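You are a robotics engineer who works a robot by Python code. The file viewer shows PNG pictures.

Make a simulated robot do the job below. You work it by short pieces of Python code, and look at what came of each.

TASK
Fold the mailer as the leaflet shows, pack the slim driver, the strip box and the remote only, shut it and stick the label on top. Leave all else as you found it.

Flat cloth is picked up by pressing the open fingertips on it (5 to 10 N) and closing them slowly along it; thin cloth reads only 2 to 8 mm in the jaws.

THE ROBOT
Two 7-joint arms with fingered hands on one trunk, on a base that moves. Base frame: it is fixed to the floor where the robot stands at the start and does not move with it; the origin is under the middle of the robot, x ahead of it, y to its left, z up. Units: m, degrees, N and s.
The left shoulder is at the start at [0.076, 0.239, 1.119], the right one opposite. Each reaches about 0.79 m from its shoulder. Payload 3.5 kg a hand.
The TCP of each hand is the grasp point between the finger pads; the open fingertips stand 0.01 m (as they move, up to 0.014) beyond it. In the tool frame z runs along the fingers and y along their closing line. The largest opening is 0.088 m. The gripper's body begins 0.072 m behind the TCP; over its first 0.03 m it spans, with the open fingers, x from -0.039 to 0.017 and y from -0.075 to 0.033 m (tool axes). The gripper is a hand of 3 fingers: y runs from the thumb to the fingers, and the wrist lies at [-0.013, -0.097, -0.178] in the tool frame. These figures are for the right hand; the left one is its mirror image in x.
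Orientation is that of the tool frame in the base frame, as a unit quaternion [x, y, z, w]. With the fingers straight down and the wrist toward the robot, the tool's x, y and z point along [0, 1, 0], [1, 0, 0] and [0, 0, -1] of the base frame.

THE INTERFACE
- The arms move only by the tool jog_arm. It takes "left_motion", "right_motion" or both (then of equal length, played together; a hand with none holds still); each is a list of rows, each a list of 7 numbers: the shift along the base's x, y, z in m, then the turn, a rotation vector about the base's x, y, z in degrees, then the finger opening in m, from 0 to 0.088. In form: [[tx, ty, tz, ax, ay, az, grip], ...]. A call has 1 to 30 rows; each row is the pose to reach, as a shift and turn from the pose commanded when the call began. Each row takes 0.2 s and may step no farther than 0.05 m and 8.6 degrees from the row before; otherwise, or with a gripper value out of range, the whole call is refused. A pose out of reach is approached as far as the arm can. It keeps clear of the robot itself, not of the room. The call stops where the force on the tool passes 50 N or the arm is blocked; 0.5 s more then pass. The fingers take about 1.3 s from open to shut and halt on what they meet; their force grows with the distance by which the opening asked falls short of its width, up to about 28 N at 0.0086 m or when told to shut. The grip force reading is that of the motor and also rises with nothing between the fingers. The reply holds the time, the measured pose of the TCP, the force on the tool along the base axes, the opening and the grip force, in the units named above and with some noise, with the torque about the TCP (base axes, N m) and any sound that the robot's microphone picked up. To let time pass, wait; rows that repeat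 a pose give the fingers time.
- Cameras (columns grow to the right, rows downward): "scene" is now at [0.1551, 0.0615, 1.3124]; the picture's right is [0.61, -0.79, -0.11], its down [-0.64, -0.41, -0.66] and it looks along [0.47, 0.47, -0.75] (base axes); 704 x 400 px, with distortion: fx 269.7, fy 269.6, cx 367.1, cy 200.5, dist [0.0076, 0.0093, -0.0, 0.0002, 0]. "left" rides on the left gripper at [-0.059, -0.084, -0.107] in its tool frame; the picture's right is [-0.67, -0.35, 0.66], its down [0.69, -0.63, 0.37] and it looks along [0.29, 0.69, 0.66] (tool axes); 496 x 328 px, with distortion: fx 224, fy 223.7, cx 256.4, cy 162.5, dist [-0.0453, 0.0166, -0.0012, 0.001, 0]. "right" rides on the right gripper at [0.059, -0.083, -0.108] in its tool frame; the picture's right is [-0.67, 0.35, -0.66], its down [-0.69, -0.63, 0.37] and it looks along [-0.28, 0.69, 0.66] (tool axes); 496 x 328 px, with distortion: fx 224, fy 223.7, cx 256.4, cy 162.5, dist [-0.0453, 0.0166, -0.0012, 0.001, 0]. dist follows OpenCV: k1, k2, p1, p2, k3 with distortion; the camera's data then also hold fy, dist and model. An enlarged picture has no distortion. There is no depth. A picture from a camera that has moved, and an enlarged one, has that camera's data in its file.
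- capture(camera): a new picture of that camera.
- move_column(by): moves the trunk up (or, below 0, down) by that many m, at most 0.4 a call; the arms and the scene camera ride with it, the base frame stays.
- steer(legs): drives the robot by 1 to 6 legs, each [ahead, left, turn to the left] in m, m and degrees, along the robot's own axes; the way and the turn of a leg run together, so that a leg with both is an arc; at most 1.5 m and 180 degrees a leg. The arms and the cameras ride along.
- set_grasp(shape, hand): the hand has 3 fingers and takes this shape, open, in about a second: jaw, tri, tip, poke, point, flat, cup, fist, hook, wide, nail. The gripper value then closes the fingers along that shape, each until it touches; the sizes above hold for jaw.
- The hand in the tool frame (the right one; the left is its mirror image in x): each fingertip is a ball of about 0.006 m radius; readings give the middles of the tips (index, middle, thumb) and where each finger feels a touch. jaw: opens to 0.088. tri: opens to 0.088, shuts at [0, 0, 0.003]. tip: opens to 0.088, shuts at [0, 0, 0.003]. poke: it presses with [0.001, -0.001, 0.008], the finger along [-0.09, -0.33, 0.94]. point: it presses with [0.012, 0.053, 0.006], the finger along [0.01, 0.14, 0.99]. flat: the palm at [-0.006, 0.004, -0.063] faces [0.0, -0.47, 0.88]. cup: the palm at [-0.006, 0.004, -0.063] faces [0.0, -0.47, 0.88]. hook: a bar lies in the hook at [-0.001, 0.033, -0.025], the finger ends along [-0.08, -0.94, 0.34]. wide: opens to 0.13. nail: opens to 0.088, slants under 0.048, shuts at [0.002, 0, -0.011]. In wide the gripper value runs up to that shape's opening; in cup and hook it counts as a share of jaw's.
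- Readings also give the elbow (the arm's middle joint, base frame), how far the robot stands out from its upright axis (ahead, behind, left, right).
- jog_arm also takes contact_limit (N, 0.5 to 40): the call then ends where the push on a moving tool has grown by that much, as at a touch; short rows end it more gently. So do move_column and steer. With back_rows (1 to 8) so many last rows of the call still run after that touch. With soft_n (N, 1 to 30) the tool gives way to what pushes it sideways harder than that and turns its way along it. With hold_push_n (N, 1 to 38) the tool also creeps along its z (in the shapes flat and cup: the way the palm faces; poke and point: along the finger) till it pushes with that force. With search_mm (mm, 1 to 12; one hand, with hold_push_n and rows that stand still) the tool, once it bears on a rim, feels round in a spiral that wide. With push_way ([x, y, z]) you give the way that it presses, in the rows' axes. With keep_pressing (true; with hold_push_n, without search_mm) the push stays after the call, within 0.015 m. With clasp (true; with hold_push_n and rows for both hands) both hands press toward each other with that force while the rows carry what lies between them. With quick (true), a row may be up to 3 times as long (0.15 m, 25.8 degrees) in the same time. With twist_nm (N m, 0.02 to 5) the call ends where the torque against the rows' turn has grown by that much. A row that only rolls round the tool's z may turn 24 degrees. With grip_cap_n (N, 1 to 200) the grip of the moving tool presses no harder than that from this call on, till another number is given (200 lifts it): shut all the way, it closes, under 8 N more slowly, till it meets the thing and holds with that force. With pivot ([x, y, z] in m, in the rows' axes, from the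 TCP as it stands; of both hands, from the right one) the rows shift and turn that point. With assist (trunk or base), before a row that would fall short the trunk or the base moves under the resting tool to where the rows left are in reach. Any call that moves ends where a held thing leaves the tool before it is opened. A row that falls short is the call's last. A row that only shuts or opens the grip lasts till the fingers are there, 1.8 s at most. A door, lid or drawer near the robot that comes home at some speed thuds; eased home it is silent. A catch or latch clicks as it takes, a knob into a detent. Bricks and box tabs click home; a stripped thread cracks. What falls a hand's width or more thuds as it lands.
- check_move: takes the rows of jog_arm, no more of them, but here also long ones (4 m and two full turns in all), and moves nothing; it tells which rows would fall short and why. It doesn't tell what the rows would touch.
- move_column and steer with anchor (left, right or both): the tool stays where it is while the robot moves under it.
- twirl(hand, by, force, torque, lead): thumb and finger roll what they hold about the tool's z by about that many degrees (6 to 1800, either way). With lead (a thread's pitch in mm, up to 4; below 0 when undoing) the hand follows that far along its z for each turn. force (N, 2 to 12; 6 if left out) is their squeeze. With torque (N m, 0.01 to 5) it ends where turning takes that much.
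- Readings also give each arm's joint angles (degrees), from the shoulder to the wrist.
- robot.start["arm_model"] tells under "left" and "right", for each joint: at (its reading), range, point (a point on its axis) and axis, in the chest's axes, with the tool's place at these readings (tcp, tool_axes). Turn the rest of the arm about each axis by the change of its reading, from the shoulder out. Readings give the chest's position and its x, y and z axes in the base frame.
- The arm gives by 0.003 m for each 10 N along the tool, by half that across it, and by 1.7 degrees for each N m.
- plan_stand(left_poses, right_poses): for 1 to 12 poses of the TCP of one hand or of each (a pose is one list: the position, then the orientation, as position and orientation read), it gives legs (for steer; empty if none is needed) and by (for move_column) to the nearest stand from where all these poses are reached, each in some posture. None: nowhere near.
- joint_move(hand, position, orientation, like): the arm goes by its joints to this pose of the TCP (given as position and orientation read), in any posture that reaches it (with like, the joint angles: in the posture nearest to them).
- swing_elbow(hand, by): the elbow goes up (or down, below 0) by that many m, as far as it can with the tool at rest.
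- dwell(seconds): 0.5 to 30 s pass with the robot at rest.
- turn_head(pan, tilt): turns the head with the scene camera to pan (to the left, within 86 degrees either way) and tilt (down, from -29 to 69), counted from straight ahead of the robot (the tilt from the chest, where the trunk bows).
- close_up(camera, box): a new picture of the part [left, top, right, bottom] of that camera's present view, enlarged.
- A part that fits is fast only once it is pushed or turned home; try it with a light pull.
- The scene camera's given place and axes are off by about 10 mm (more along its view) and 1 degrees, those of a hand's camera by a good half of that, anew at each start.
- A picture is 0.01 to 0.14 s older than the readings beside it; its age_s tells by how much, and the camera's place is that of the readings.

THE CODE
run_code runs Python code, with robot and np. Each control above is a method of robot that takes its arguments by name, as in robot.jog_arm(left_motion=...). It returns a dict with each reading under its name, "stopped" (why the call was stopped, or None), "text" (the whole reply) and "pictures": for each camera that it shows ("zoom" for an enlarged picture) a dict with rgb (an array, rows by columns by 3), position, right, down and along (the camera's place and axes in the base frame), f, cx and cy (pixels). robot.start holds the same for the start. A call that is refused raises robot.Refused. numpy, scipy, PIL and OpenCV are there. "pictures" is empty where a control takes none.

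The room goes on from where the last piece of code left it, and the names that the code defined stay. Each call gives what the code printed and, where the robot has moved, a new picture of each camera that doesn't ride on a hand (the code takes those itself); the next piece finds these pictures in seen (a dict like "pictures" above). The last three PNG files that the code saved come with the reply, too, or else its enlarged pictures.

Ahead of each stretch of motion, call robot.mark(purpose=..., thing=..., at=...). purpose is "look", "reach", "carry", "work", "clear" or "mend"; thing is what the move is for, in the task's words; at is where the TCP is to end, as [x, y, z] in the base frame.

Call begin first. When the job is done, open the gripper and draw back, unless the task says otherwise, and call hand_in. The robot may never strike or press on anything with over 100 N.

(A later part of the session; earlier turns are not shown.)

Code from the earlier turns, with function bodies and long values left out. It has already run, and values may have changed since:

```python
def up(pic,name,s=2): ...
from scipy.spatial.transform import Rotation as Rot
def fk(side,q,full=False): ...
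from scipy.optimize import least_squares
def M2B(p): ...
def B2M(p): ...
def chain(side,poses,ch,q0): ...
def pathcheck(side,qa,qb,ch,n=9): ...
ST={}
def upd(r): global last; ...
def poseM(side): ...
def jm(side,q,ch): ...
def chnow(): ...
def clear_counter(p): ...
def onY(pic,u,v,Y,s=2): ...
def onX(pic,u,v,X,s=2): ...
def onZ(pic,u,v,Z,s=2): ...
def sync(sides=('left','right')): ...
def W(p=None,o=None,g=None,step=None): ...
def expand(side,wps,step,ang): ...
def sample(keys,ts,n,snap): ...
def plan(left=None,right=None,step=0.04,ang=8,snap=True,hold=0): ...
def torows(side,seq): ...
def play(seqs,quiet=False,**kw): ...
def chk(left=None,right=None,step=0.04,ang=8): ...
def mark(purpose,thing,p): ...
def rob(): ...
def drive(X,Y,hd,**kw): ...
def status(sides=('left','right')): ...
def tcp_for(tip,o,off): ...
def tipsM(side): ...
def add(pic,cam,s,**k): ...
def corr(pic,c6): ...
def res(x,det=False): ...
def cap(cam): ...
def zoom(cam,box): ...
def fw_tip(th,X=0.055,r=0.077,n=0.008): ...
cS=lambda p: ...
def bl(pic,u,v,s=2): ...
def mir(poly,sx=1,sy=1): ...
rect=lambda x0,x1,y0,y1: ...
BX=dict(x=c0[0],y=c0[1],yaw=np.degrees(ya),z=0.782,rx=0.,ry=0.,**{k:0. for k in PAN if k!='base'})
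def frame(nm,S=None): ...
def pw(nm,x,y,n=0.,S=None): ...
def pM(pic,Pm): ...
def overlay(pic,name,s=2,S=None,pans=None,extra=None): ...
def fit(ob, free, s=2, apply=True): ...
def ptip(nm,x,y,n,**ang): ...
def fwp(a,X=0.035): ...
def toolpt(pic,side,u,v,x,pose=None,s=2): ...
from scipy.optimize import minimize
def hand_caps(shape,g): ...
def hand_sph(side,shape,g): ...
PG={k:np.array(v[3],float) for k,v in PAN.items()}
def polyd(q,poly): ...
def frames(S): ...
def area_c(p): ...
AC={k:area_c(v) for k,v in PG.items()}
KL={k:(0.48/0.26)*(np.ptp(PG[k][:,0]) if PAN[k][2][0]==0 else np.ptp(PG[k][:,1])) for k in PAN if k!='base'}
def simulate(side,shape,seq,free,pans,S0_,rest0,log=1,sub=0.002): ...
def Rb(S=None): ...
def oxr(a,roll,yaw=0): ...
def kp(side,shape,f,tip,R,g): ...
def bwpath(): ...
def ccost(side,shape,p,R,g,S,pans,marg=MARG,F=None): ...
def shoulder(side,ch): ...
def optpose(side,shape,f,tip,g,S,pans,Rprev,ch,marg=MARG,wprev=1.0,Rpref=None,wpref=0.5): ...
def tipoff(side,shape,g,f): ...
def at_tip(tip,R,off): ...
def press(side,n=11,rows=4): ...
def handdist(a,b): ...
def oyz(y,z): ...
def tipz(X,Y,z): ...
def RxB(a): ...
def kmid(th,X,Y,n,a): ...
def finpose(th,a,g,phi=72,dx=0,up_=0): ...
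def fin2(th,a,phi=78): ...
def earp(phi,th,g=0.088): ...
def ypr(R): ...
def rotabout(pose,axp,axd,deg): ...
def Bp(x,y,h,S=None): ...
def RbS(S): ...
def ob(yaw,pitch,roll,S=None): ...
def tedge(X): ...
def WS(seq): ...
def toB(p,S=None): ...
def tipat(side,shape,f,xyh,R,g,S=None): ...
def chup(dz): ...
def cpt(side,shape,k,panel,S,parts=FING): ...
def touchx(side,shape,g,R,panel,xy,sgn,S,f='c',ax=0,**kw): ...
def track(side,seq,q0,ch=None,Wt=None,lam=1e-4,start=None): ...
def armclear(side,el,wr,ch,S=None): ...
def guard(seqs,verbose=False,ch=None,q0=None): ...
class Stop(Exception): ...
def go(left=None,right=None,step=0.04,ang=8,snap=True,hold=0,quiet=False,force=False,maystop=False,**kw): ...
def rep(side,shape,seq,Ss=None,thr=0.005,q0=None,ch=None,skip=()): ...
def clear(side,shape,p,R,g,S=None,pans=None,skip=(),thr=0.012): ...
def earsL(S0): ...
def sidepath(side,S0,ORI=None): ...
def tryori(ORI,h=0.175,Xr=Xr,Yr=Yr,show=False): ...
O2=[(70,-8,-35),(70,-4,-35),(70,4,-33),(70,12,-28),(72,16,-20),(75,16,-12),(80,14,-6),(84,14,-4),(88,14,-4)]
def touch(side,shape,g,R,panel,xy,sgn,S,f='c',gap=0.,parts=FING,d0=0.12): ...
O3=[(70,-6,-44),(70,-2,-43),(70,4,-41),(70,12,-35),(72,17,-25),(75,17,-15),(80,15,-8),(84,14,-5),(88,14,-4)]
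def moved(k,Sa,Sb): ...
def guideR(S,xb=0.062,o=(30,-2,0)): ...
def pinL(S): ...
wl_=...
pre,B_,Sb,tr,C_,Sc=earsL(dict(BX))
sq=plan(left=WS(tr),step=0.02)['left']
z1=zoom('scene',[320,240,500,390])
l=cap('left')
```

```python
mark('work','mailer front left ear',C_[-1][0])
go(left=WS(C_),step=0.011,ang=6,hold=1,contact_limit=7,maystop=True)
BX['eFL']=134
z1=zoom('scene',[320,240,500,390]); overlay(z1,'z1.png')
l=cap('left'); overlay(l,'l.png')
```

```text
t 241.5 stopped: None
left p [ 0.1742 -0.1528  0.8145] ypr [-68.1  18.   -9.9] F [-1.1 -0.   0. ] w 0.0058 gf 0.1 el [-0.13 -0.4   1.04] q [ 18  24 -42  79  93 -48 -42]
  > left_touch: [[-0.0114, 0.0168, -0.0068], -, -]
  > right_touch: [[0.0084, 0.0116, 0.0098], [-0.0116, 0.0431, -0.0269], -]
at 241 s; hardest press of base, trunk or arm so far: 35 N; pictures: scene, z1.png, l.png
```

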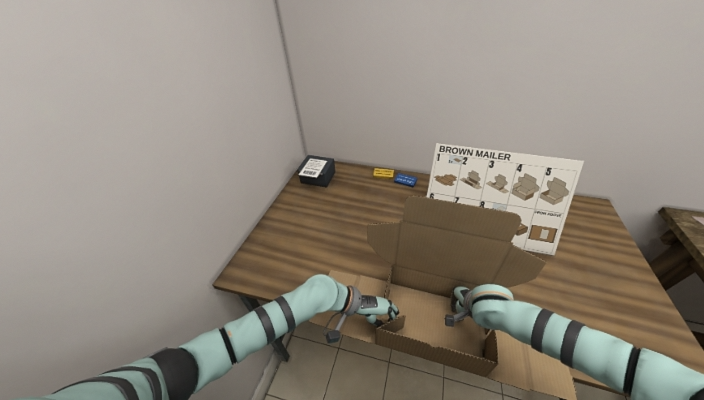

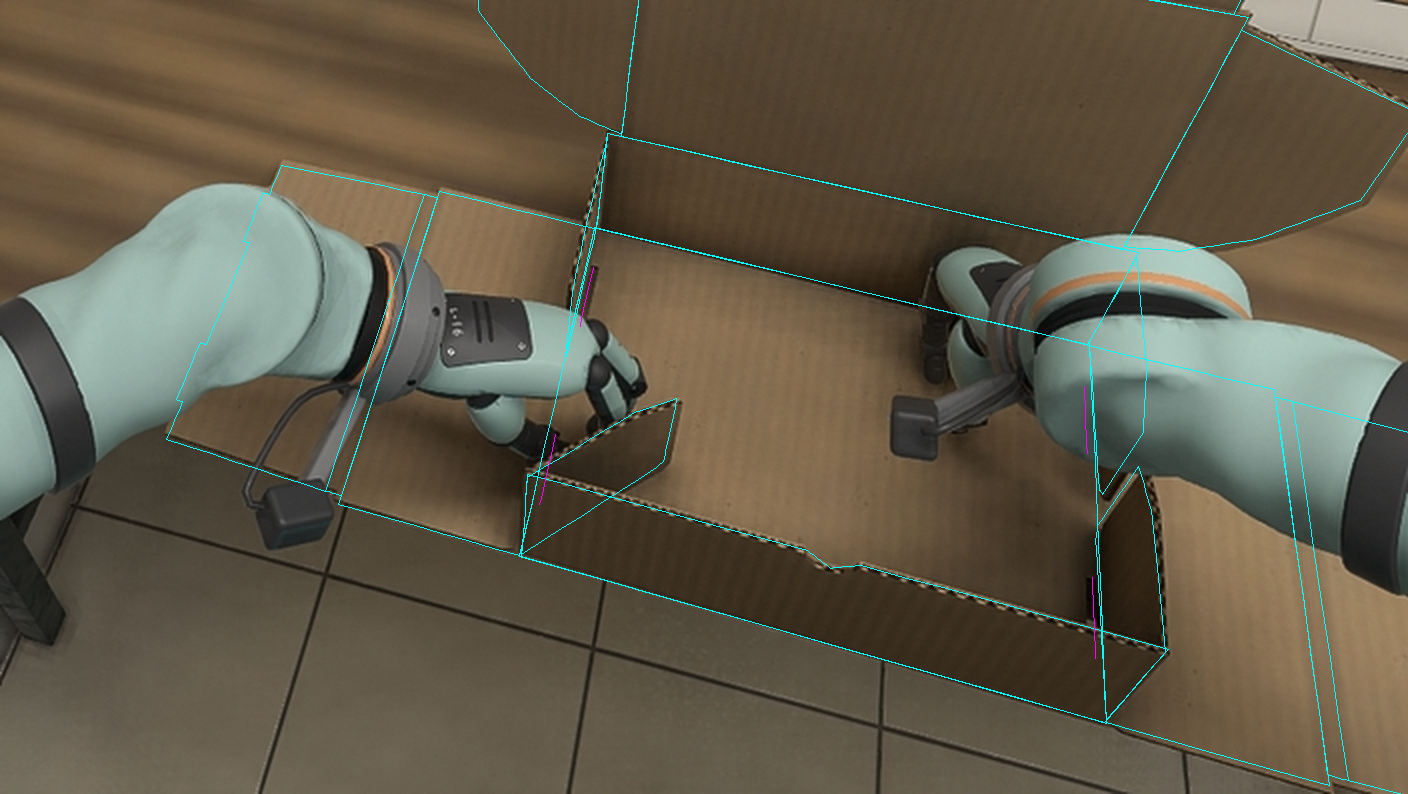

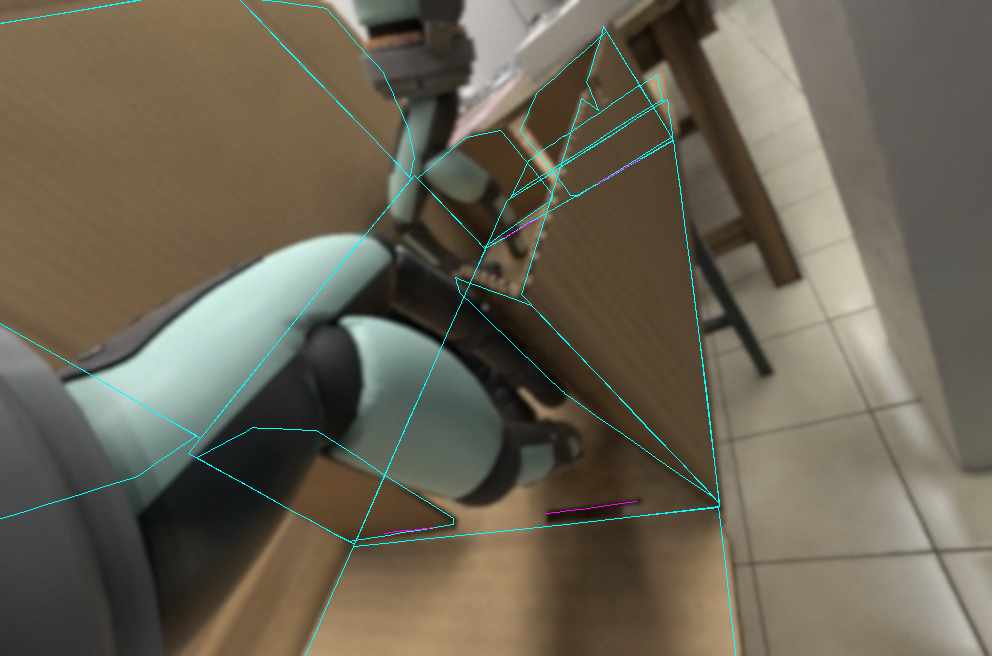

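```python
def pinchkey(side,S,R,r,yb,gap=0.001):
    m=1 if side=='right' else -1; c='R' if m>0 else 'L'; F=frames(S); Fi=F['i'+c]; Fs=F['s'+c]
    def geo(x):
        p=Bp(m*x[0],yb,x[1],S); g=x[2]; Pn,Rn,Nn=hand_sph(side,'jaw',max(g,0)); Pw=Pn@R.T+p
        qi=(Pw-Fi[1])@Fi[0]; qs=(Pw-Fs[1])@Fs[0]
        i0=np.where(Nn=='itip')[0][0]; i1=np.where(Nn=='mtip')[0][-1]; t0=np.where(Nn=='ttip')[0][0]
        ef=min(-qi[i0,2],-qi[i1,2])-0.0062-0.0015; et=-qs[t0,2]-0.0063-0.0015-gap
        return np.array([ef,et,m*(qi[i0,0]+qi[i1,0])/2-0.2285-r])*1000,p,g
    s_=least_squares(lambda x:geo(x)[0],[0.11,0.08,0.04],x_scale=0.01); e,p,g=geo(s_.x)
    return (p,R,float(max(g,0)))
def rollpath(side,S0,keys=None):
    m=1 if side=='right' else -1; c='R' if m>0 else 'L'; K=[];SS=[]
    for psi,r,o in keys or [(85,0.046,(89,17,-4)),(105,0.047,(90,14,-4)),(125,0.047,(90,12,-4)),(145,0.046,(90,10,-4)),(163,0.044,(90,9,-4)),(179,0.042,(90,8,-4))]:
        S=dict(S0); S.update({'s'+c:90,'t'+c:min(psi*0.53,90),'i'+c:psi-min(psi*0.53,90)})
        K.append(pinchkey(side,S,ob(m*o[0],o[1],m*o[2],S0),r,-0.025)); SS.append(S)
    return K,SS
def simulate(side,shape,seq,free,pans,S0_,rest0,log=1,sub=0.003,lim={}):
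    S=dict(S0_); rest=dict(rest0); th=np.array([np.radians(S[k]) for k in free]); prev=seq[0]; outs=[]
    for j,(p1,R1,g1) in enumerate(seq):
        p0,R0,g0=prev; n=int(max(1,np.ceil(max(np.linalg.norm(p1-p0)/sub,np.degrees(Rot.from_matrix(R1@R0.T).magnitude())/2,abs(g1-g0)/0.003))))
        for t in np.linspace(0,1,n+1)[1:]:
            p=p0+(p1-p0)*t; R=Rot.from_rotvec(Rot.from_matrix(R1@R0.T).as_rotvec()*t).as_matrix()@R0; g=g0+(g1-g0)*t
            Pn,Rn,Nn=hand_sph(side,shape,g); Pw=Pn@R.T+p
            F=frames(S); near={nm:np.where(polyd((Pw-F[nm][1])@F[nm][0],PG[nm])-Rn<0.012)[0] for nm in pans}
            def E(x):
                S.update({k:np.degrees(v) for k,v in zip(free,x)}); F=frames(S); e=sum(.5*KL[k]*(v-np.radians(rest.get(k,0)))**2 for k,v in zip(free,x))
                for k,v in lim.items(): e+=50*max(0,np.radians(S[k]-v))**2
                for nm in pans:
                    Rr,tt=F[nm]; e+=0.45*9.81*AC[nm][0]*(Rr[2]@AC[nm][1]+tt[2]-0.78)
                    zz=PG[nm]@Rr[2,:2]+tt[2]-S['z']; e+=2e3*(np.minimum(zz,0)**2).sum()
                    i=near[nm]
                    if len(i): e+=5e3*(np.minimum(polyd((Pw[i]-tt)@Rr,PG[nm])-Rn[i]-.0015,0)**2).sum()
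                return e
            for it in range(6):
                r=minimize(E,th,method='L-BFGS-B',bounds=[(v-0.03,v+0.03) for v in th],options=dict(ftol=1e-12,gtol=1e-5)); mv=np.abs(r.x-th).max(); th=r.x; E(th)
                for k in free: rest[k]=max(rest.get(k,0),0.77*(S[k]-19))
                if mv<0.02: break
        prev=(p1,R1,g1); outs.append(dict(S))
        if log and j%log==0: print(j,{k:round(S[k]) for k in free},' '.join('%s/%s:%.1f'%(k[0],k[1],v) for k,v in clear(side,shape,p1,R1,g1,S,thr=0.003).items()))
    return outs,rest
BX['eFL']=90; S0=dict(BX)
O5=[(76,8,-46),(76,12,-45),(76,18,-42),(75,22,-34),(75,21,-24),(77,19,-15),(81,18,-8),(85,18,-5),(88,19,-4)]
K,SS=sidepath('left',S0,O5); K2,SS2=rollpath('left',S0)
out=[(Bp(-0.178,-0.05,0.045),ob(-66,14,-4),0.005),(Bp(-0.245,-0.125,0.03),ob(-72,10,34),0.005),(K[0][0]+Rb()@np.array([0,-0.05,0.0]),K[0][1],0.005),(K[0][0]+[0,0,-0.006],K[0][1],0.005)]
q=rep('left','jaw',out+K+K2,[S0]*4+SS+SS2,thr=0.006)
for k in K+K2: print(toB(k[0]).round(3),round(k[2],3),end='; ')
```

```text
0 [ 0.107 -0.155  0.827] g0.005 [ 16  33 -40  88  91 -49 -40]  el [-0.18 -0.42  1.05]  
1 [ 0.037 -0.228  0.812] g0.005 [-10  40 -36 106  56 -23 -67]  el [-0.21 -0.56  1.06]  
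2 [-0.003 -0.22   0.733] g0.005 [  7  46 -67  82  51  20 -80]  el [-0.23 -0.48  1.08]  
3 [-0.002 -0.17   0.727] g0.005 [ 16  43 -72  74  50  21 -72]  el [-0.22 -0.43  1.07] mid/iL:4.1 
4 [-0.002 -0.17   0.733] g0.005 [ 15  44 -71  76  51  20 -73]  el [-0.22 -0.44  1.08] mid/iL:0.0 
5 [ 0.004 -0.169  0.764] g0.005 [ 18  49 -74  83  51  20 -69]  el [-0.24 -0.43  1.1 ] mid/iL:0.0 
6 [ 0.023 -0.167  0.795] g0.005 [ 26  53 -82  88  48  23 -60]  el [-0.25 -0.4   1.12] mid/iL:0.0 
7 [ 0.05  -0.163  0.825] g0.015 [ 34  55 -87  93  51  20 -49]  el [-0.25 -0.37  1.15] index/tL:2.3 mid/iL:0.0 index/iL:1.2 palm/iL:1.4 
8 [ 0.074 -0.159  0.862] g0.030 [ 41  58 -89 100  60  10 -39]  el [-0.25 -0.35  1.18] mid/iL:3.2 index/iL:0.0 
9 [ 0.105 -0.155  0.884] g0.040 [ 55  55 -98 102  65   7 -27]  el [-0.23 -0.3   1.21] itip/tL:5.2 mid/iL:3.9 itip/iL:0.6 mtip/iL:4.5 index/iL:0.0 
10 [ 0.129 -0.152  0.898] g0.048 [  74   48 -119   99   61   18  -10]  el [-0.18 -0.25  1.26] mid/iL:5.9 itip/iL:0.0 mtip/iL:2.8 index/iL:2.9 
11 [ 0.145 -0.146  0.901] g0.052 [  82   40 -128   94   54   27    1]  el [-0.14 -0.22  1.28] itip/iL:0.0 mtip/iL:1.7 
12 [ 0.161 -0.14   0.894] g0.052 [  83   35 -131   87   50   33    5]  el [-0.11 -0.21  1.28] itip/iL:0.0 mtip/iL:1.1 
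13 [ 0.175 -0.133  0.883] g0.050 [  83   30 -132   83   50   33    8]  el [-0.09 -0.21  1.27] ttip/sL:1.0 ttip/tL:1.0 itip/iL:0.0 mtip/iL:1.0 
14 [ 0.177 -0.133  0.867] g0.053 [  83   27 -134   81   50   31   10]  el [-0.07 -0.21  1.27] ttip/eFL:2.0 ttip/sL:1.0 itip/iL:0.0 mtip/iL:0.9 
15 [ 0.175 -0.133  0.851] g0.049 [  82   25 -135   78   50   30   11]  el [-0.07 -0.21  1.26] ttip/eFL:2.0 ttip/sL:1.0 itip/iL:-0.0 mtip/iL:0.8 
16 [ 0.171 -0.133  0.839] g0.038 [  81   24 -136   77   50   29   12]  el [-0.06 -0.21  1.25] ttip/eFL:2.0 ttip/sL:1.0 itip/iL:0.0 mtip/iL:0.6 
17 [ 0.165 -0.132  0.832] g0.026 [  81   23 -137   76   50   29   12]  el [-0.06 -0.21  1.25] ttip/eFL:2.0 ttip/sL:1.0 itip/iL:0.0 mtip/iL:0.3 
18 [ 0.159 -0.132  0.831] g0.013 [  81   24 -137   76   50   28   12]  el [-0.06 -0.21  1.25] ttip/eFL:2.0 ttip/sL:1.0 itip/iL:0.0 mtip/iL:0.0 
[-0.286 -0.069 -0.049] 0.005; [-0.28  -0.067 -0.018] 0.005; [-0.261 -0.065  0.013] 0.005; [-0.235 -0.06   0.043] 0.015; [-0.211 -0.055  0.08 ] 0.03; [-0.18  -0.05   0.102] 0.04; [-0.156 -0.046  0.116] 0.048; [-0.14  -0.039  0.119] 0.052; [-0.124 -0.033  0.112] 0.052; [-0.11  -0.025  0.101] 0.05; [-0.109 -0.025  0.085] 0.053; [-0.11  -0.025  0.069] 0.049; [-0.115 -0.025  0.057] 0.038; [-0.121 -0.025  0.05 ] 0.026; [-0.127 -0.025  0.049] 0.013;
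at 241 s; hardest press of base, trunk or arm so far: 35 N; pictures: none, as the robot has not moved
```

```python
def swivel(side,q,dz,ch=None):
    # predicted posture after swing_elbow
    ch=ch or chnow(); q=np.radians(np.array(q,float)); z0=(ch[1]@fk(side,np.degrees(q),True)[2][3])[2]; t0,R0=fk(side,np.degrees(q))
    for _ in range(400):
        t,R,pp,aa=fk(side,np.degrees(q),True); J=np.vstack([np.cross(aa,t-pp).T,0.3*aa.T]); n=np.linalg.svd(J)[2][-1]
        z=(ch[1]@pp[3])[2]; dzq=(ch[1]@np.cross(aa[:3],pp[3]-pp[:3]).T)[2]@n[:3]
        if abs(z-z0-dz)<0.001: break
        q=q+n*0.01*np.sign(dzq*(z0+dz-z))+np.linalg.pinv(J)@np.r_[t0-t,0.3*Rot.from_matrix(R0@R.T).as_rotvec()]
    return np.degrees(q)
def evalO(O,dz=0,show=False):
    K,SS=sidepath('left',S0,O); R0=K[0][1]
    out=[(Bp(-0.178,-0.05,0.04),ob(-66,10,0),0.005),(Bp(-0.25,-0.125,0.02),R0,0.005),(K[0][0]+Rb()@np.array([0,-0.05,0.0]),R0,0.005),(K[0][0]+[0,0,-0.006],R0,0.005)]
    q=np.array(ST['left_joint angles']); q=swivel('left',q,dz) if dz else q
    o=track('left',out+K+K2,q); print(dz,' elX',np.round([k[1][0] for k in o],2),'\n q6',np.round([k[0][5] for k in o]),'end',o[-1][0].round(),'err %.3f'%max(k[2] for k in o))
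    if show: rep('left','jaw',out+K+K2,[S0]*4+SS+SS2,thr=0.004,q0=q)
    return out,K,SS
O6=[(72,-4,-40),(72,0,-40),(72,6,-38),(71,13,-32),(72,17,-22),(75,17,-12),(80,16,-5),(84,16,-2),(88,17,-2)]
for O in (O2,O3,O6):
    for dz in (0,-0.02): evalO(O,dz)
```

```text
0  elX [-0.18 -0.17 -0.18 -0.17 -0.17 -0.2  -0.22 -0.24 -0.26 -0.24 -0.17 -0.13
 -0.1  -0.08 -0.07 -0.06 -0.05 -0.05 -0.06] 
 q6 [-49. -45. -22. -20. -22. -22. -17. -11.  -9.  -4.  15.  23.  29.  35.
  33.  32.  31.  31.  30.] end [  82.   22. -140.   76.   54.   30.   10.] err 0.000
-0.02  elX [-0.14 -0.13 -0.16 -0.15 -0.15 -0.18 -0.21 -0.23 -0.25 -0.24 -0.22 -0.21
 -0.19 -0.17 -0.16 -0.15 -0.15 -0.15 -0.15] 
 q6 [-62. -46. -23. -23. -24. -25. -21. -17. -20. -27. -36. -41. -45. -47.
 -47. -46. -46. -46. -46.] end [ 40.  33. -67.  77. 108. -46. -57.] err 0.000
0  elX [-0.18 -0.15 -0.16 -0.15 -0.16 -0.19 -0.21 -0.23 -0.26 -0.24 -0.19 -0.14
 -0.1  -0.09 -0.07 -0.06 -0.06 -0.06 -0.06] 
 q6 [-49. -32. -11. -11. -12. -15. -14. -10.  -8.  -5.   9.  20.  28.  34.
  32.  31.  30.  30.  29.] end [  82.   23. -138.   76.   52.   29.   11.] err 0.000
-0.02  elX [-0.14 -0.11 -0.14 -0.14 -0.14 -0.17 -0.2  -0.23 -0.25 -0.24 -0.23 -0.21
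 -0.19 -0.17 -0.16 -0.15 -0.15 -0.15 -0.15] 
 q6 [-62. -32. -11. -11. -13. -16. -16. -13. -13. -15. -23. -30. -36. -40.
 -39. -39. -39. -39. -39.] end [ 46.  35. -76.  77. 114. -39. -61.] err 0.000
0  elX [-0.18 -0.17 -0.18 -0.17 -0.18 -0.2  -0.23 -0.24 -0.26 -0.24 -0.17 -0.13
 -0.1  -0.09 -0.07 -0.06 -0.06 -0.06 -0.06] 
 q6 [-49. -33. -11. -10. -11. -12. -10.  -8.  -8.  -1.  18.  28.  34.  33.
  32.  31.  30.  29.  29.] end [  82.   23. -138.   76.   51.   29.   11.] err 0.000
-0.02  elX [-0.14 -0.14 -0.17 -0.16 -0.17 -0.19 -0.22 -0.23 -0.25 -0.24 -0.22 -0.21
 -0.19 -0.17 -0.16 -0.15 -0.15 -0.15 -0.15] 
 q6 [-62. -35. -12. -11. -13. -14. -13. -11. -16. -22. -32. -39. -44. -44.
 -44. -43. -43. -43. -43.] end [ 43.  34. -71.  77. 110. -43. -59.] err 0.000
at 241 s; hardest press of base, trunk or arm so far: 35 N; pictures: none, as the robot has not moved
```

```python
O7=[(72,-3,-40),(72,1,-40),(72,7,-38),(71,13,-31),(72,16,-20),(75,16,-10),(80,15,-4),(84,15,-2),(88,17,-2)]
out,K,SS=evalO(O7,-0.03,show=True)
import time; t0=time.time()
outs,rest=simulate('left','jaw',out[2:]+K+K2,['sL','tL','iL'],['sL','tL','iL'],S0,{},lim={'sL':90.3})
print(time.time()-t0)
```

```text
-0.03  elX [-0.1  -0.1  -0.16 -0.15 -0.15 -0.18 -0.2  -0.21 -0.22 -0.21 -0.2  -0.18
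 -0.16 -0.15 -0.14 -0.13 -0.13 -0.13 -0.14] 
 q6 [-73. -38. -14. -13. -15. -17. -18. -24. -37. -46. -54. -58. -60. -59.
 -60. -59. -59. -59. -59.] end [ 32.  27. -51.  76.  99. -59. -54.] err 0.000
0 [ 0.107 -0.155  0.822] g0.005 [  6  14 -18  89  75 -73 -40]  el [-0.1  -0.46  1.01]  
1 [ 0.032 -0.227  0.802] g0.005 [-22  16 -21 108  36 -38 -71]  el [-0.1  -0.62  1.02]  
2 [-0.014 -0.221  0.718] g0.005 [-12  27 -31  85  48 -14 -82]  el [-0.16 -0.57  1.03]  
3 [-0.012 -0.171  0.712] g0.005 [ -3  27 -33  77  51 -13 -81]  el [-0.15 -0.52  1.02] palm/iL:-0.6 
4 [-0.012 -0.171  0.718] g0.005 [ -4  27 -32  79  50 -15 -81]  el [-0.15 -0.52  1.02] mid/iL:0.0 palm/iL:-3.4 
5 [-0.005 -0.17   0.751] g0.005 [ -4  31 -33  87  55 -17 -79]  el [-0.18 -0.53  1.03] mid/iL:0.0 palm/iL:-2.0 
6 [ 0.014 -0.168  0.783] g0.005 [ -2  37 -37  93  63 -18 -78]  el [-0.2  -0.51  1.05] mid/iL:0.0 palm/iL:-1.4 
7 [ 0.045 -0.165  0.811] g0.015 [  2  39 -39  97  72 -24 -72]  el [-0.21 -0.49  1.06] mid/iL:0.0 index/iL:2.5 palm/iL:-1.4 
8 [ 0.071 -0.161  0.862] g0.030 [  8  42 -39 103  79 -37 -56]  el [-0.22 -0.46  1.07] index/iL:0.0 
9 [ 0.103 -0.157  0.882] g0.040 [ 16  41 -42 101  87 -46 -45]  el [-0.21 -0.42  1.08] itip/tL:4.0 itip/iL:0.6 index/iL:0.0 
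10 [ 0.128 -0.153  0.898] g0.048 [ 24  40 -45  98  96 -54 -41]  el [-0.2  -0.38  1.09] itip/iL:0.0 mtip/iL:2.6 index/iL:2.3 
11 [ 0.145 -0.147  0.902] g0.052 [ 28  37 -46  94 101 -58 -43]  el [-0.18 -0.36  1.09] itip/iL:0.0 mtip/iL:1.4 
12 [ 0.161 -0.14   0.895] g0.052 [ 30  33 -47  87 107 -60 -50]  el [-0.16 -0.35  1.08] itip/iL:0.0 mtip/iL:0.7 
13 [ 0.175 -0.133  0.883] g0.050 [ 31  30 -47  83 106 -59 -54]  el [-0.15 -0.35  1.08] ttip/sL:1.0 ttip/tL:1.0 itip/iL:0.0 mtip/iL:1.0 
14 [ 0.177 -0.133  0.867] g0.053 [ 32  28 -49  81 103 -60 -54]  el [-0.14 -0.34  1.08] ttip/eFL:2.0 ttip/sL:1.0 itip/iL:0.0 mtip/iL:0.9 
15 [ 0.175 -0.133  0.851] g0.049 [ 32  27 -50  78 101 -59 -54]  el [-0.13 -0.34  1.07] ttip/eFL:2.0 ttip/sL:1.0 itip/iL:-0.0 mtip/iL:0.8 
16 [ 0.171 -0.133  0.839] g0.038 [ 32  27 -51  77 100 -59 -54]  el [-0.13 -0.34  1.07] ttip/eFL:2.0 ttip/sL:1.0 itip/iL:0.0 mtip/iL:0.6 
17 [ 0.165 -0.132  0.832] g0.026 [ 32  27 -51  76  99 -59 -55]  el [-0.13 -0.34  1.07] ttip/eFL:2.0 ttip/sL:1.0 itip/iL:0.0 mtip/iL:0.3 
18 [ 0.159 -0.132  0.831] g0.013 [ 32  27 -51  76  99 -59 -54]  el [-0.14 -0.34  1.07] ttip/eFL:2.0 ttip/sL:1.0 itip/iL:0.0 mtip/iL:0.0 
0 {'sL': 0, 'tL': 0, 'iL': 0} 
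1 {'sL': 0, 'tL': 0, 'iL': 0} palm/iL:-0.0
2 {'sL': 3, 'tL': 1, 'iL': 1} palm/iL:-0.0
3 {'sL': 15, 'tL': 5, 'iL': 4} mid/iL:2.6 palm/iL:-0.1
4 {'sL': 30, 'tL': 8, 'iL': 6} mid/iL:1.3 palm/iL:-0.2
5 {'sL': 48, 'tL': 10, 'iL': 8} mid/iL:1.1 index/iL:2.7 palm/iL:-0.1
6 {'sL': 67, 'tL': 9, 'iL': 7} index/iL:-0.1
7 {'sL': 81, 'tL': 10, 'iL': 8} itip/iL:0.5 index/iL:-0.1
8 {'sL': 90, 'tL': 13, 'iL': 9} itip/iL:-0.2 mtip/iL:2.4 index/iL:1.5
9 {'sL': 90, 'tL': 27, 'iL': 17} itip/iL:-0.3 mtip/iL:1.1
10 {'sL': 90, 'tL': 41, 'iL': 24} itip/iL:-0.3 mtip/iL:0.4
11 {'sL': 89, 'tL': 50, 'iL': 35} ttip/sL:-0.0 ttip/tL:-0.0 itip/iL:-0.3 mtip/iL:0.7
12 {'sL': 89, 'tL': 59, 'iL': 46} ttip/eFL:2.0 ttip/sL:-0.1 itip/iL:-0.3 mtip/iL:0.7
13 {'sL': 89, 'tL': 68, 'iL': 56} ttip/eFL:2.0 ttip/sL:-0.3 itip/iL:-0.3 mtip/iL:0.5
14 {'sL': 88, 'tL': 77, 'iL': 67} ttip/eFL:2.0 ttip/sL:-0.5 itip/iL:-0.3 mtip/iL:0.3
15 {'sL': 88, 'tL': 84, 'iL': 77} ttip/eFL:2.0 ttip/sL:-0.7 itip/iL:-0.4 mtip/iL:-0.0
16 {'sL': 88, 'tL': 90, 'iL': 86} ttip/eFL:2.0 ttip/sL:-0.9 itip/iL:-0.3 mtip/iL:-0.2
22.6236572265625
at 241 s; hardest press of base, trunk or arm so far: 35 N; pictures: none, as the robot has not moved
```

```python
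mark('reach','mailer left side flap',out[-1][0])
go(left=WS(out[:1]),step=0.022)
el=B2M(ST['left_elbow']); dz=1.008-el[2]; print(el,dz)
upd(robot.swing_elbow(hand='left',by=float(dz))); sync(['left']); status(['left'])
print(guard(plan(left=WS(out[1:]+K+K2),step=0.02),True))
go(left=WS(out[1:3]),step=0.028)
z1=zoom('scene',[280,240,500,400]); overlay(z1,'z1.png')
l=cap('left'); overlay(l,'l.png')
```

```text
t 242.7 stopped: None
left p [ 0.1071 -0.1546  0.8227] ypr [-68.3   9.9  -0.2] F [-0.5  0.5 -0.8] w 0.0057 gf 0.1 el [-0.18 -0.41  1.05] q [ 16  34 -42  91  80 -49 -33]
  > right_touch: [[0.0086, 0.0129, 0.0091], [-0.0093, 0.0427, -0.0278], -]
[-0.1791 -0.4123  1.0538] -0.04580000000000006
t 243.6 stopped: None
left p [ 0.1071 -0.1548  0.8231] ypr [-68.3  10.2  -0.3] F [ 0.4 -0.1  0.6] w 0.0057 gf 0.1 el [-0.1  -0.46  1.01] q [  6  15 -18  90  75 -73 -39]
  > right_touch: [[0.0078, 0.0131, 0.0105], [-0.0123, 0.0425, -0.0266], -]
guard left {'wall': np.float64(0.076), 'counter': np.float64(0.497), 'table': np.float64(0.116), 'leaf': np.float64(0.382), 'box': np.float64(0.071)} err 0.000 q end [ 31.  27. -50.  77.  98. -60. -54.] q2 15.0 42.0 q4 76.0 108.0 |q6| 13.0 70.0 el [-0.13 -0.34  1.07]
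True
t 246.0 stopped: None
left p [-0.0142 -0.2199  0.7156] ypr [-74.1  -2.9  40.3] F [ 0.2 -0.8  0.6] w 0.0057 gf 0.1 el [-0.16 -0.57  1.03] q [-13  27 -31  86  46 -13 -81]
  > right_touch: [[0.0084, 0.0132, 0.0097], [-0.012, 0.0434, -0.0269], -]
at 246 s; hardest press of base, trunk or arm so far: 35 N; pictures: scene, z1.png, l.png
```

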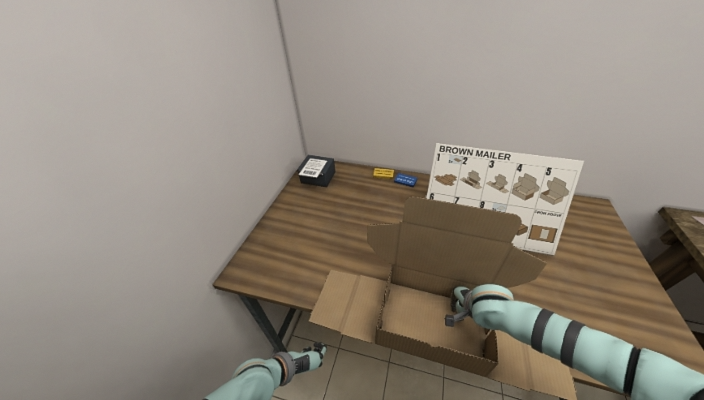

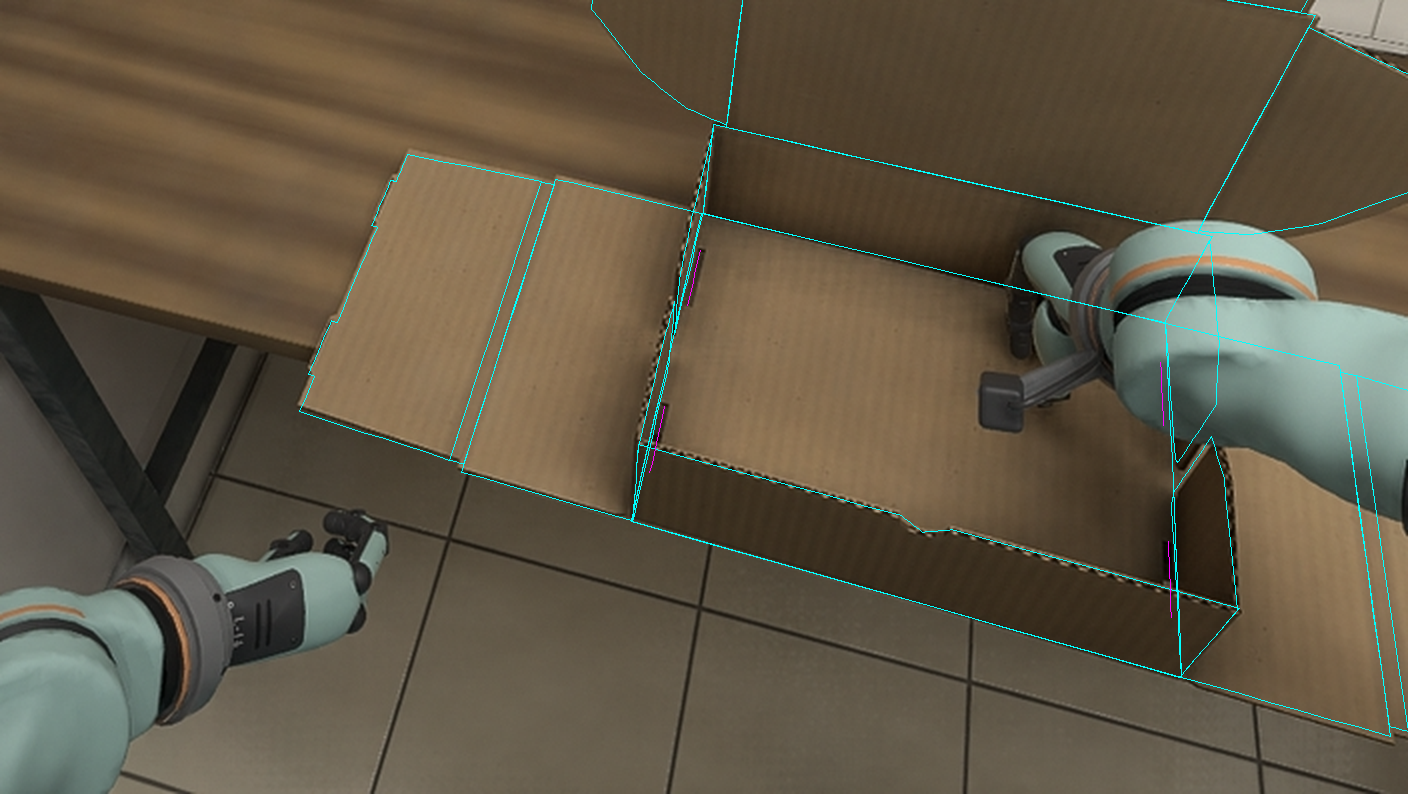

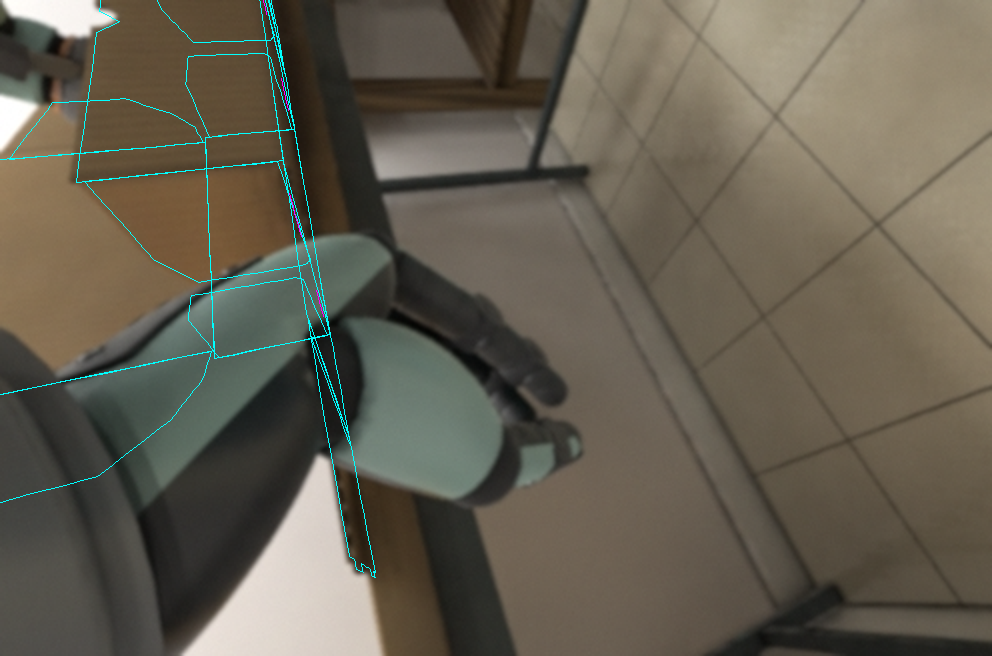

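```python
mark('work','mailer left side wall',K[6][0])
go(left=WS(out[3:]+K[:5]),step=0.012,ang=6,contact_limit=8,maystop=True)
BX.update(sL=66,tL=9,iL=7)
z1=zoom('scene',[280,220,500,400]); overlay(z1,'z1.png')
l=cap('left'); overlay(l,'l.png'); r=cap('right'); overlay(r,'r.png')
```

```text
t 255.4 stopped: None
left p [ 0.0708 -0.1621  0.8602] ypr [-74.1  15.3  20.3] F [-0.7  0.4  0.2] w 0.0297 gf 0.1 el [-0.22 -0.46  1.07] q [  7  42 -38 104  77 -37 -54]
  > left_touch: [-, [0.0083, 0.0501, -0.0292], -]
  > right_touch: [[0.0074, 0.0112, 0.01], [-0.0116, 0.0427, -0.0272], -]
at 255 s; hardest press of base, trunk or arm so far: 35 N; pictures: scene, z1.png, l.png, r.png
```

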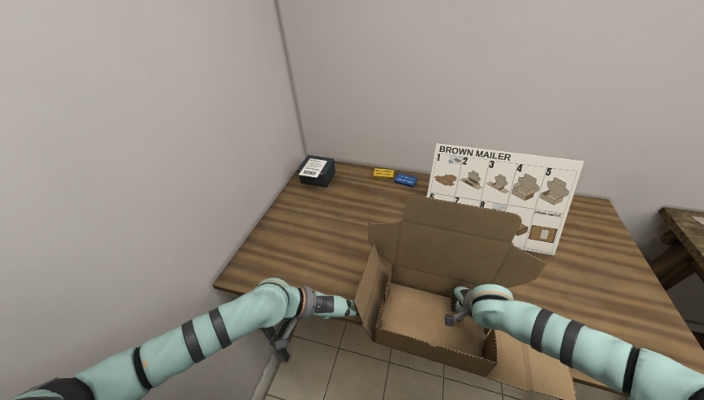

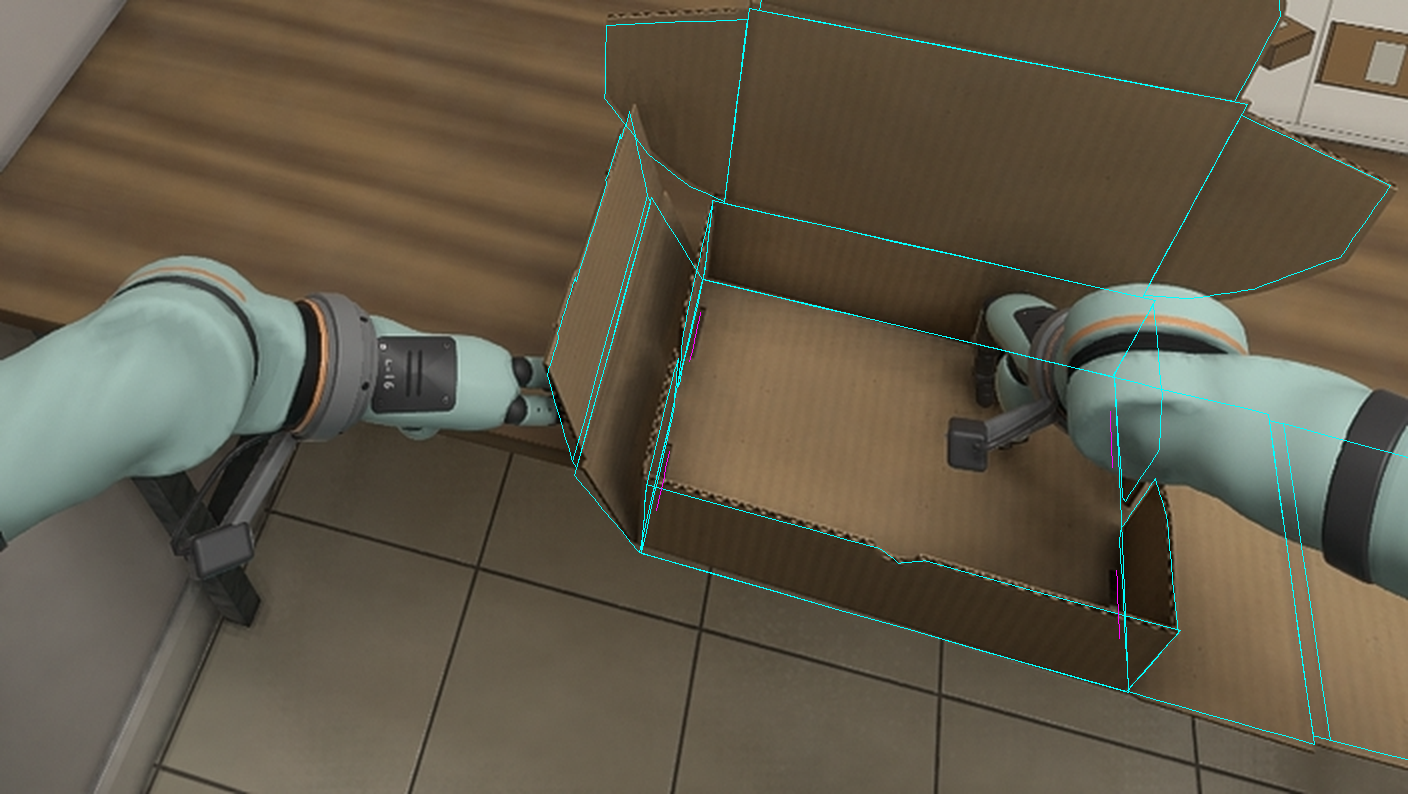

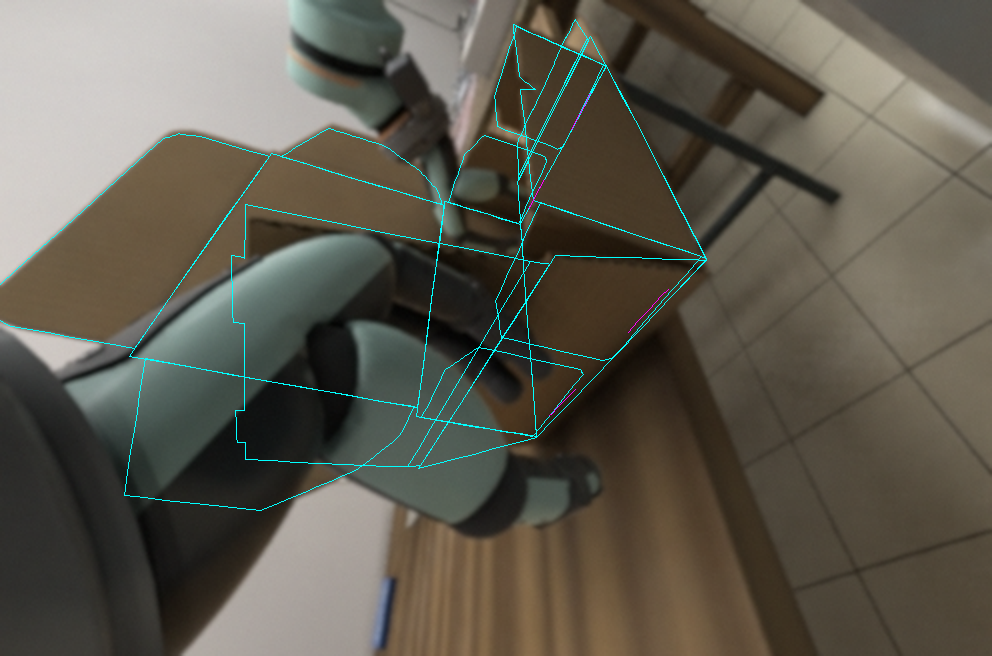

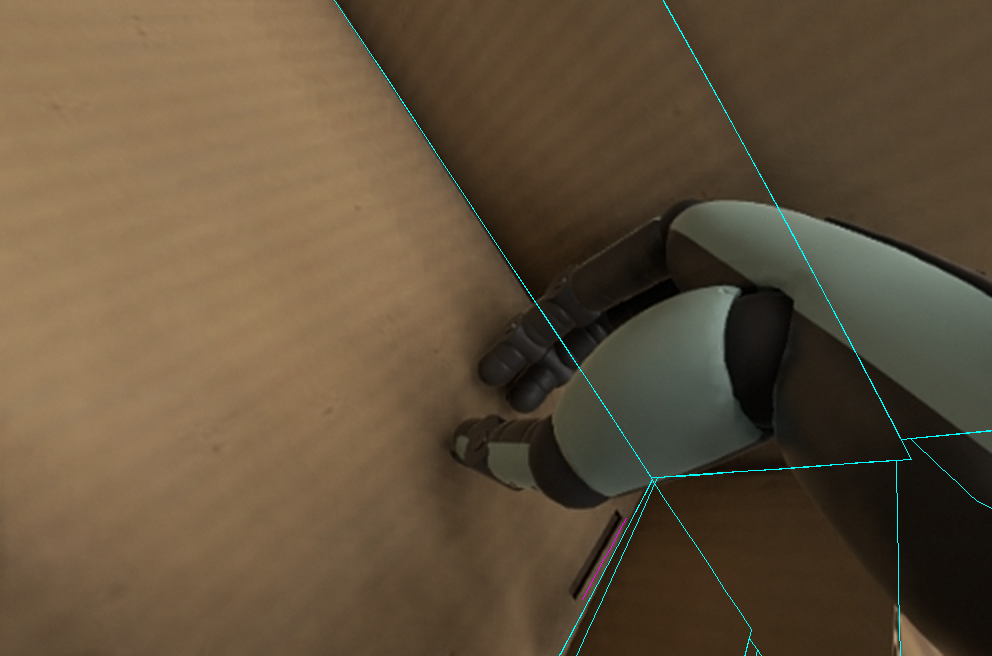

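```python
mark('work','mailer left inner flap',K2[0][0])
go(left=WS(K[5:]),step=0.012,ang=6,contact_limit=10,maystop=True)
BX.update(sL=90,tL=38,iL=28)
z1=zoom('scene',[320,220,500,390]); overlay(z1,'z1.png')
l=cap('left'); overlay(l,'l.png')
```

```text
t 260.2 stopped: None
left p [ 0.1614 -0.1392  0.895 ] ypr [-89.8  17.1   2.3] F [-1.3 -1.8  1.7] w 0.0537 gf 0.0 el [-0.17 -0.35  1.08] q [ 29  33 -46  89 106 -60 -50]
  > left_touch: [[-0.0081, 0.0375, 0.0082], -, -]
  > right_touch: [[0.0073, 0.0129, 0.011], [-0.0114, 0.043, -0.0273], -]
at 260 s; hardest press of base, trunk or arm so far: 35 N; pictures: scene, z1.png, l.png
```

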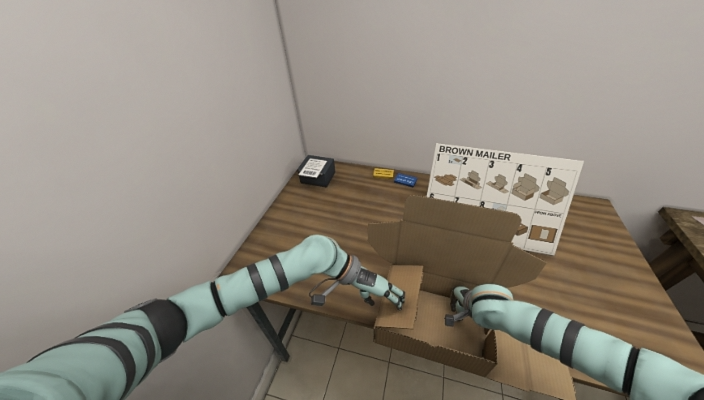

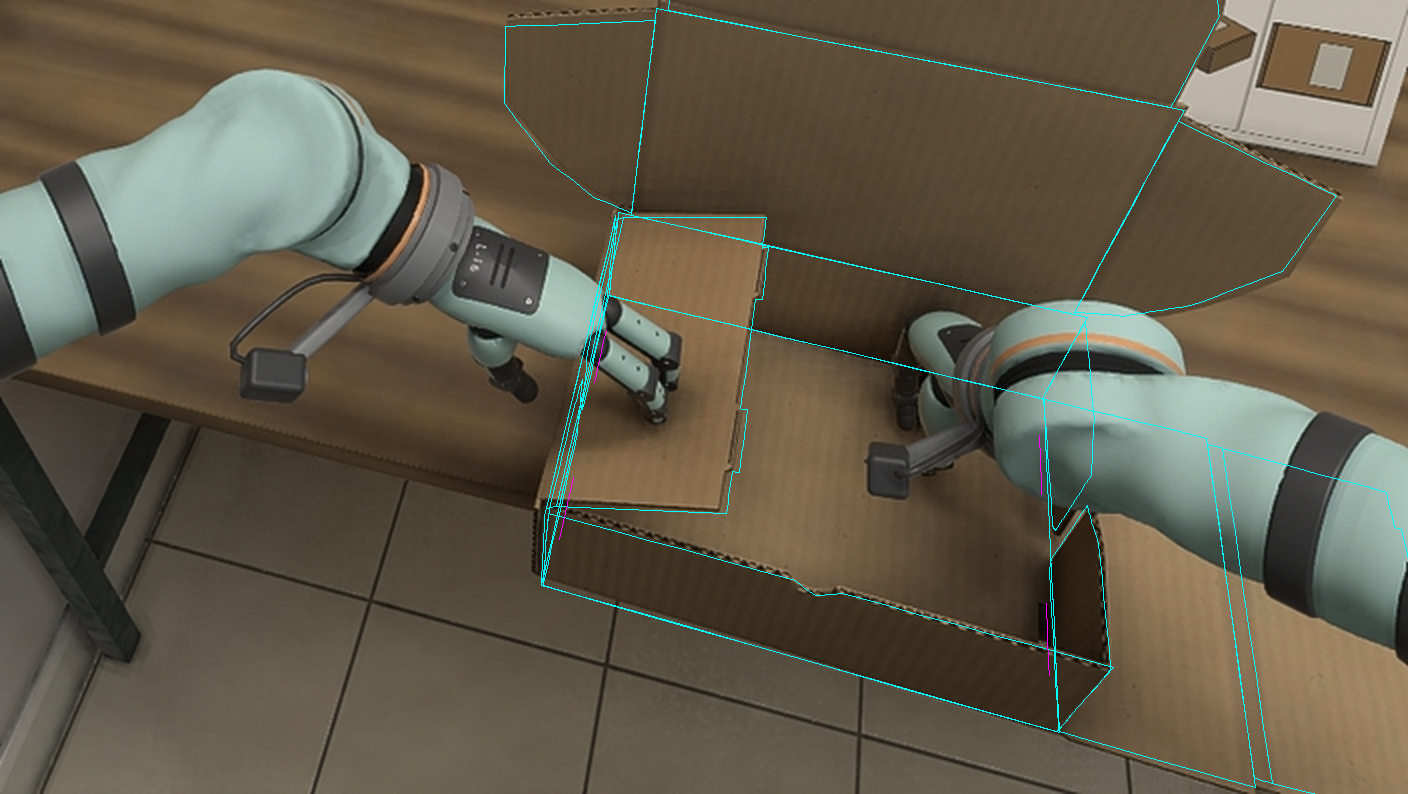

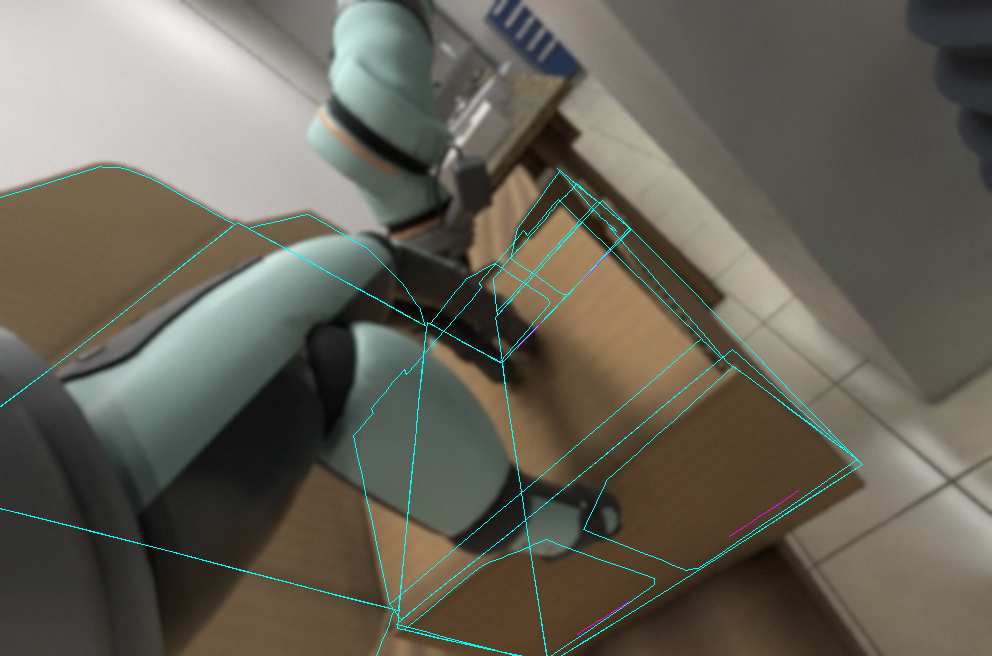

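```python
zl=zoom('left',[320,150,460,270]); up(zl,'zl.png')
z2=zoom('scene',[360,305,410,345]); up(z2,'z2.png')
```

```text
at 260 s; hardest press of base, trunk or arm so far: 35 N; pictures: zl.png, z2.png
```

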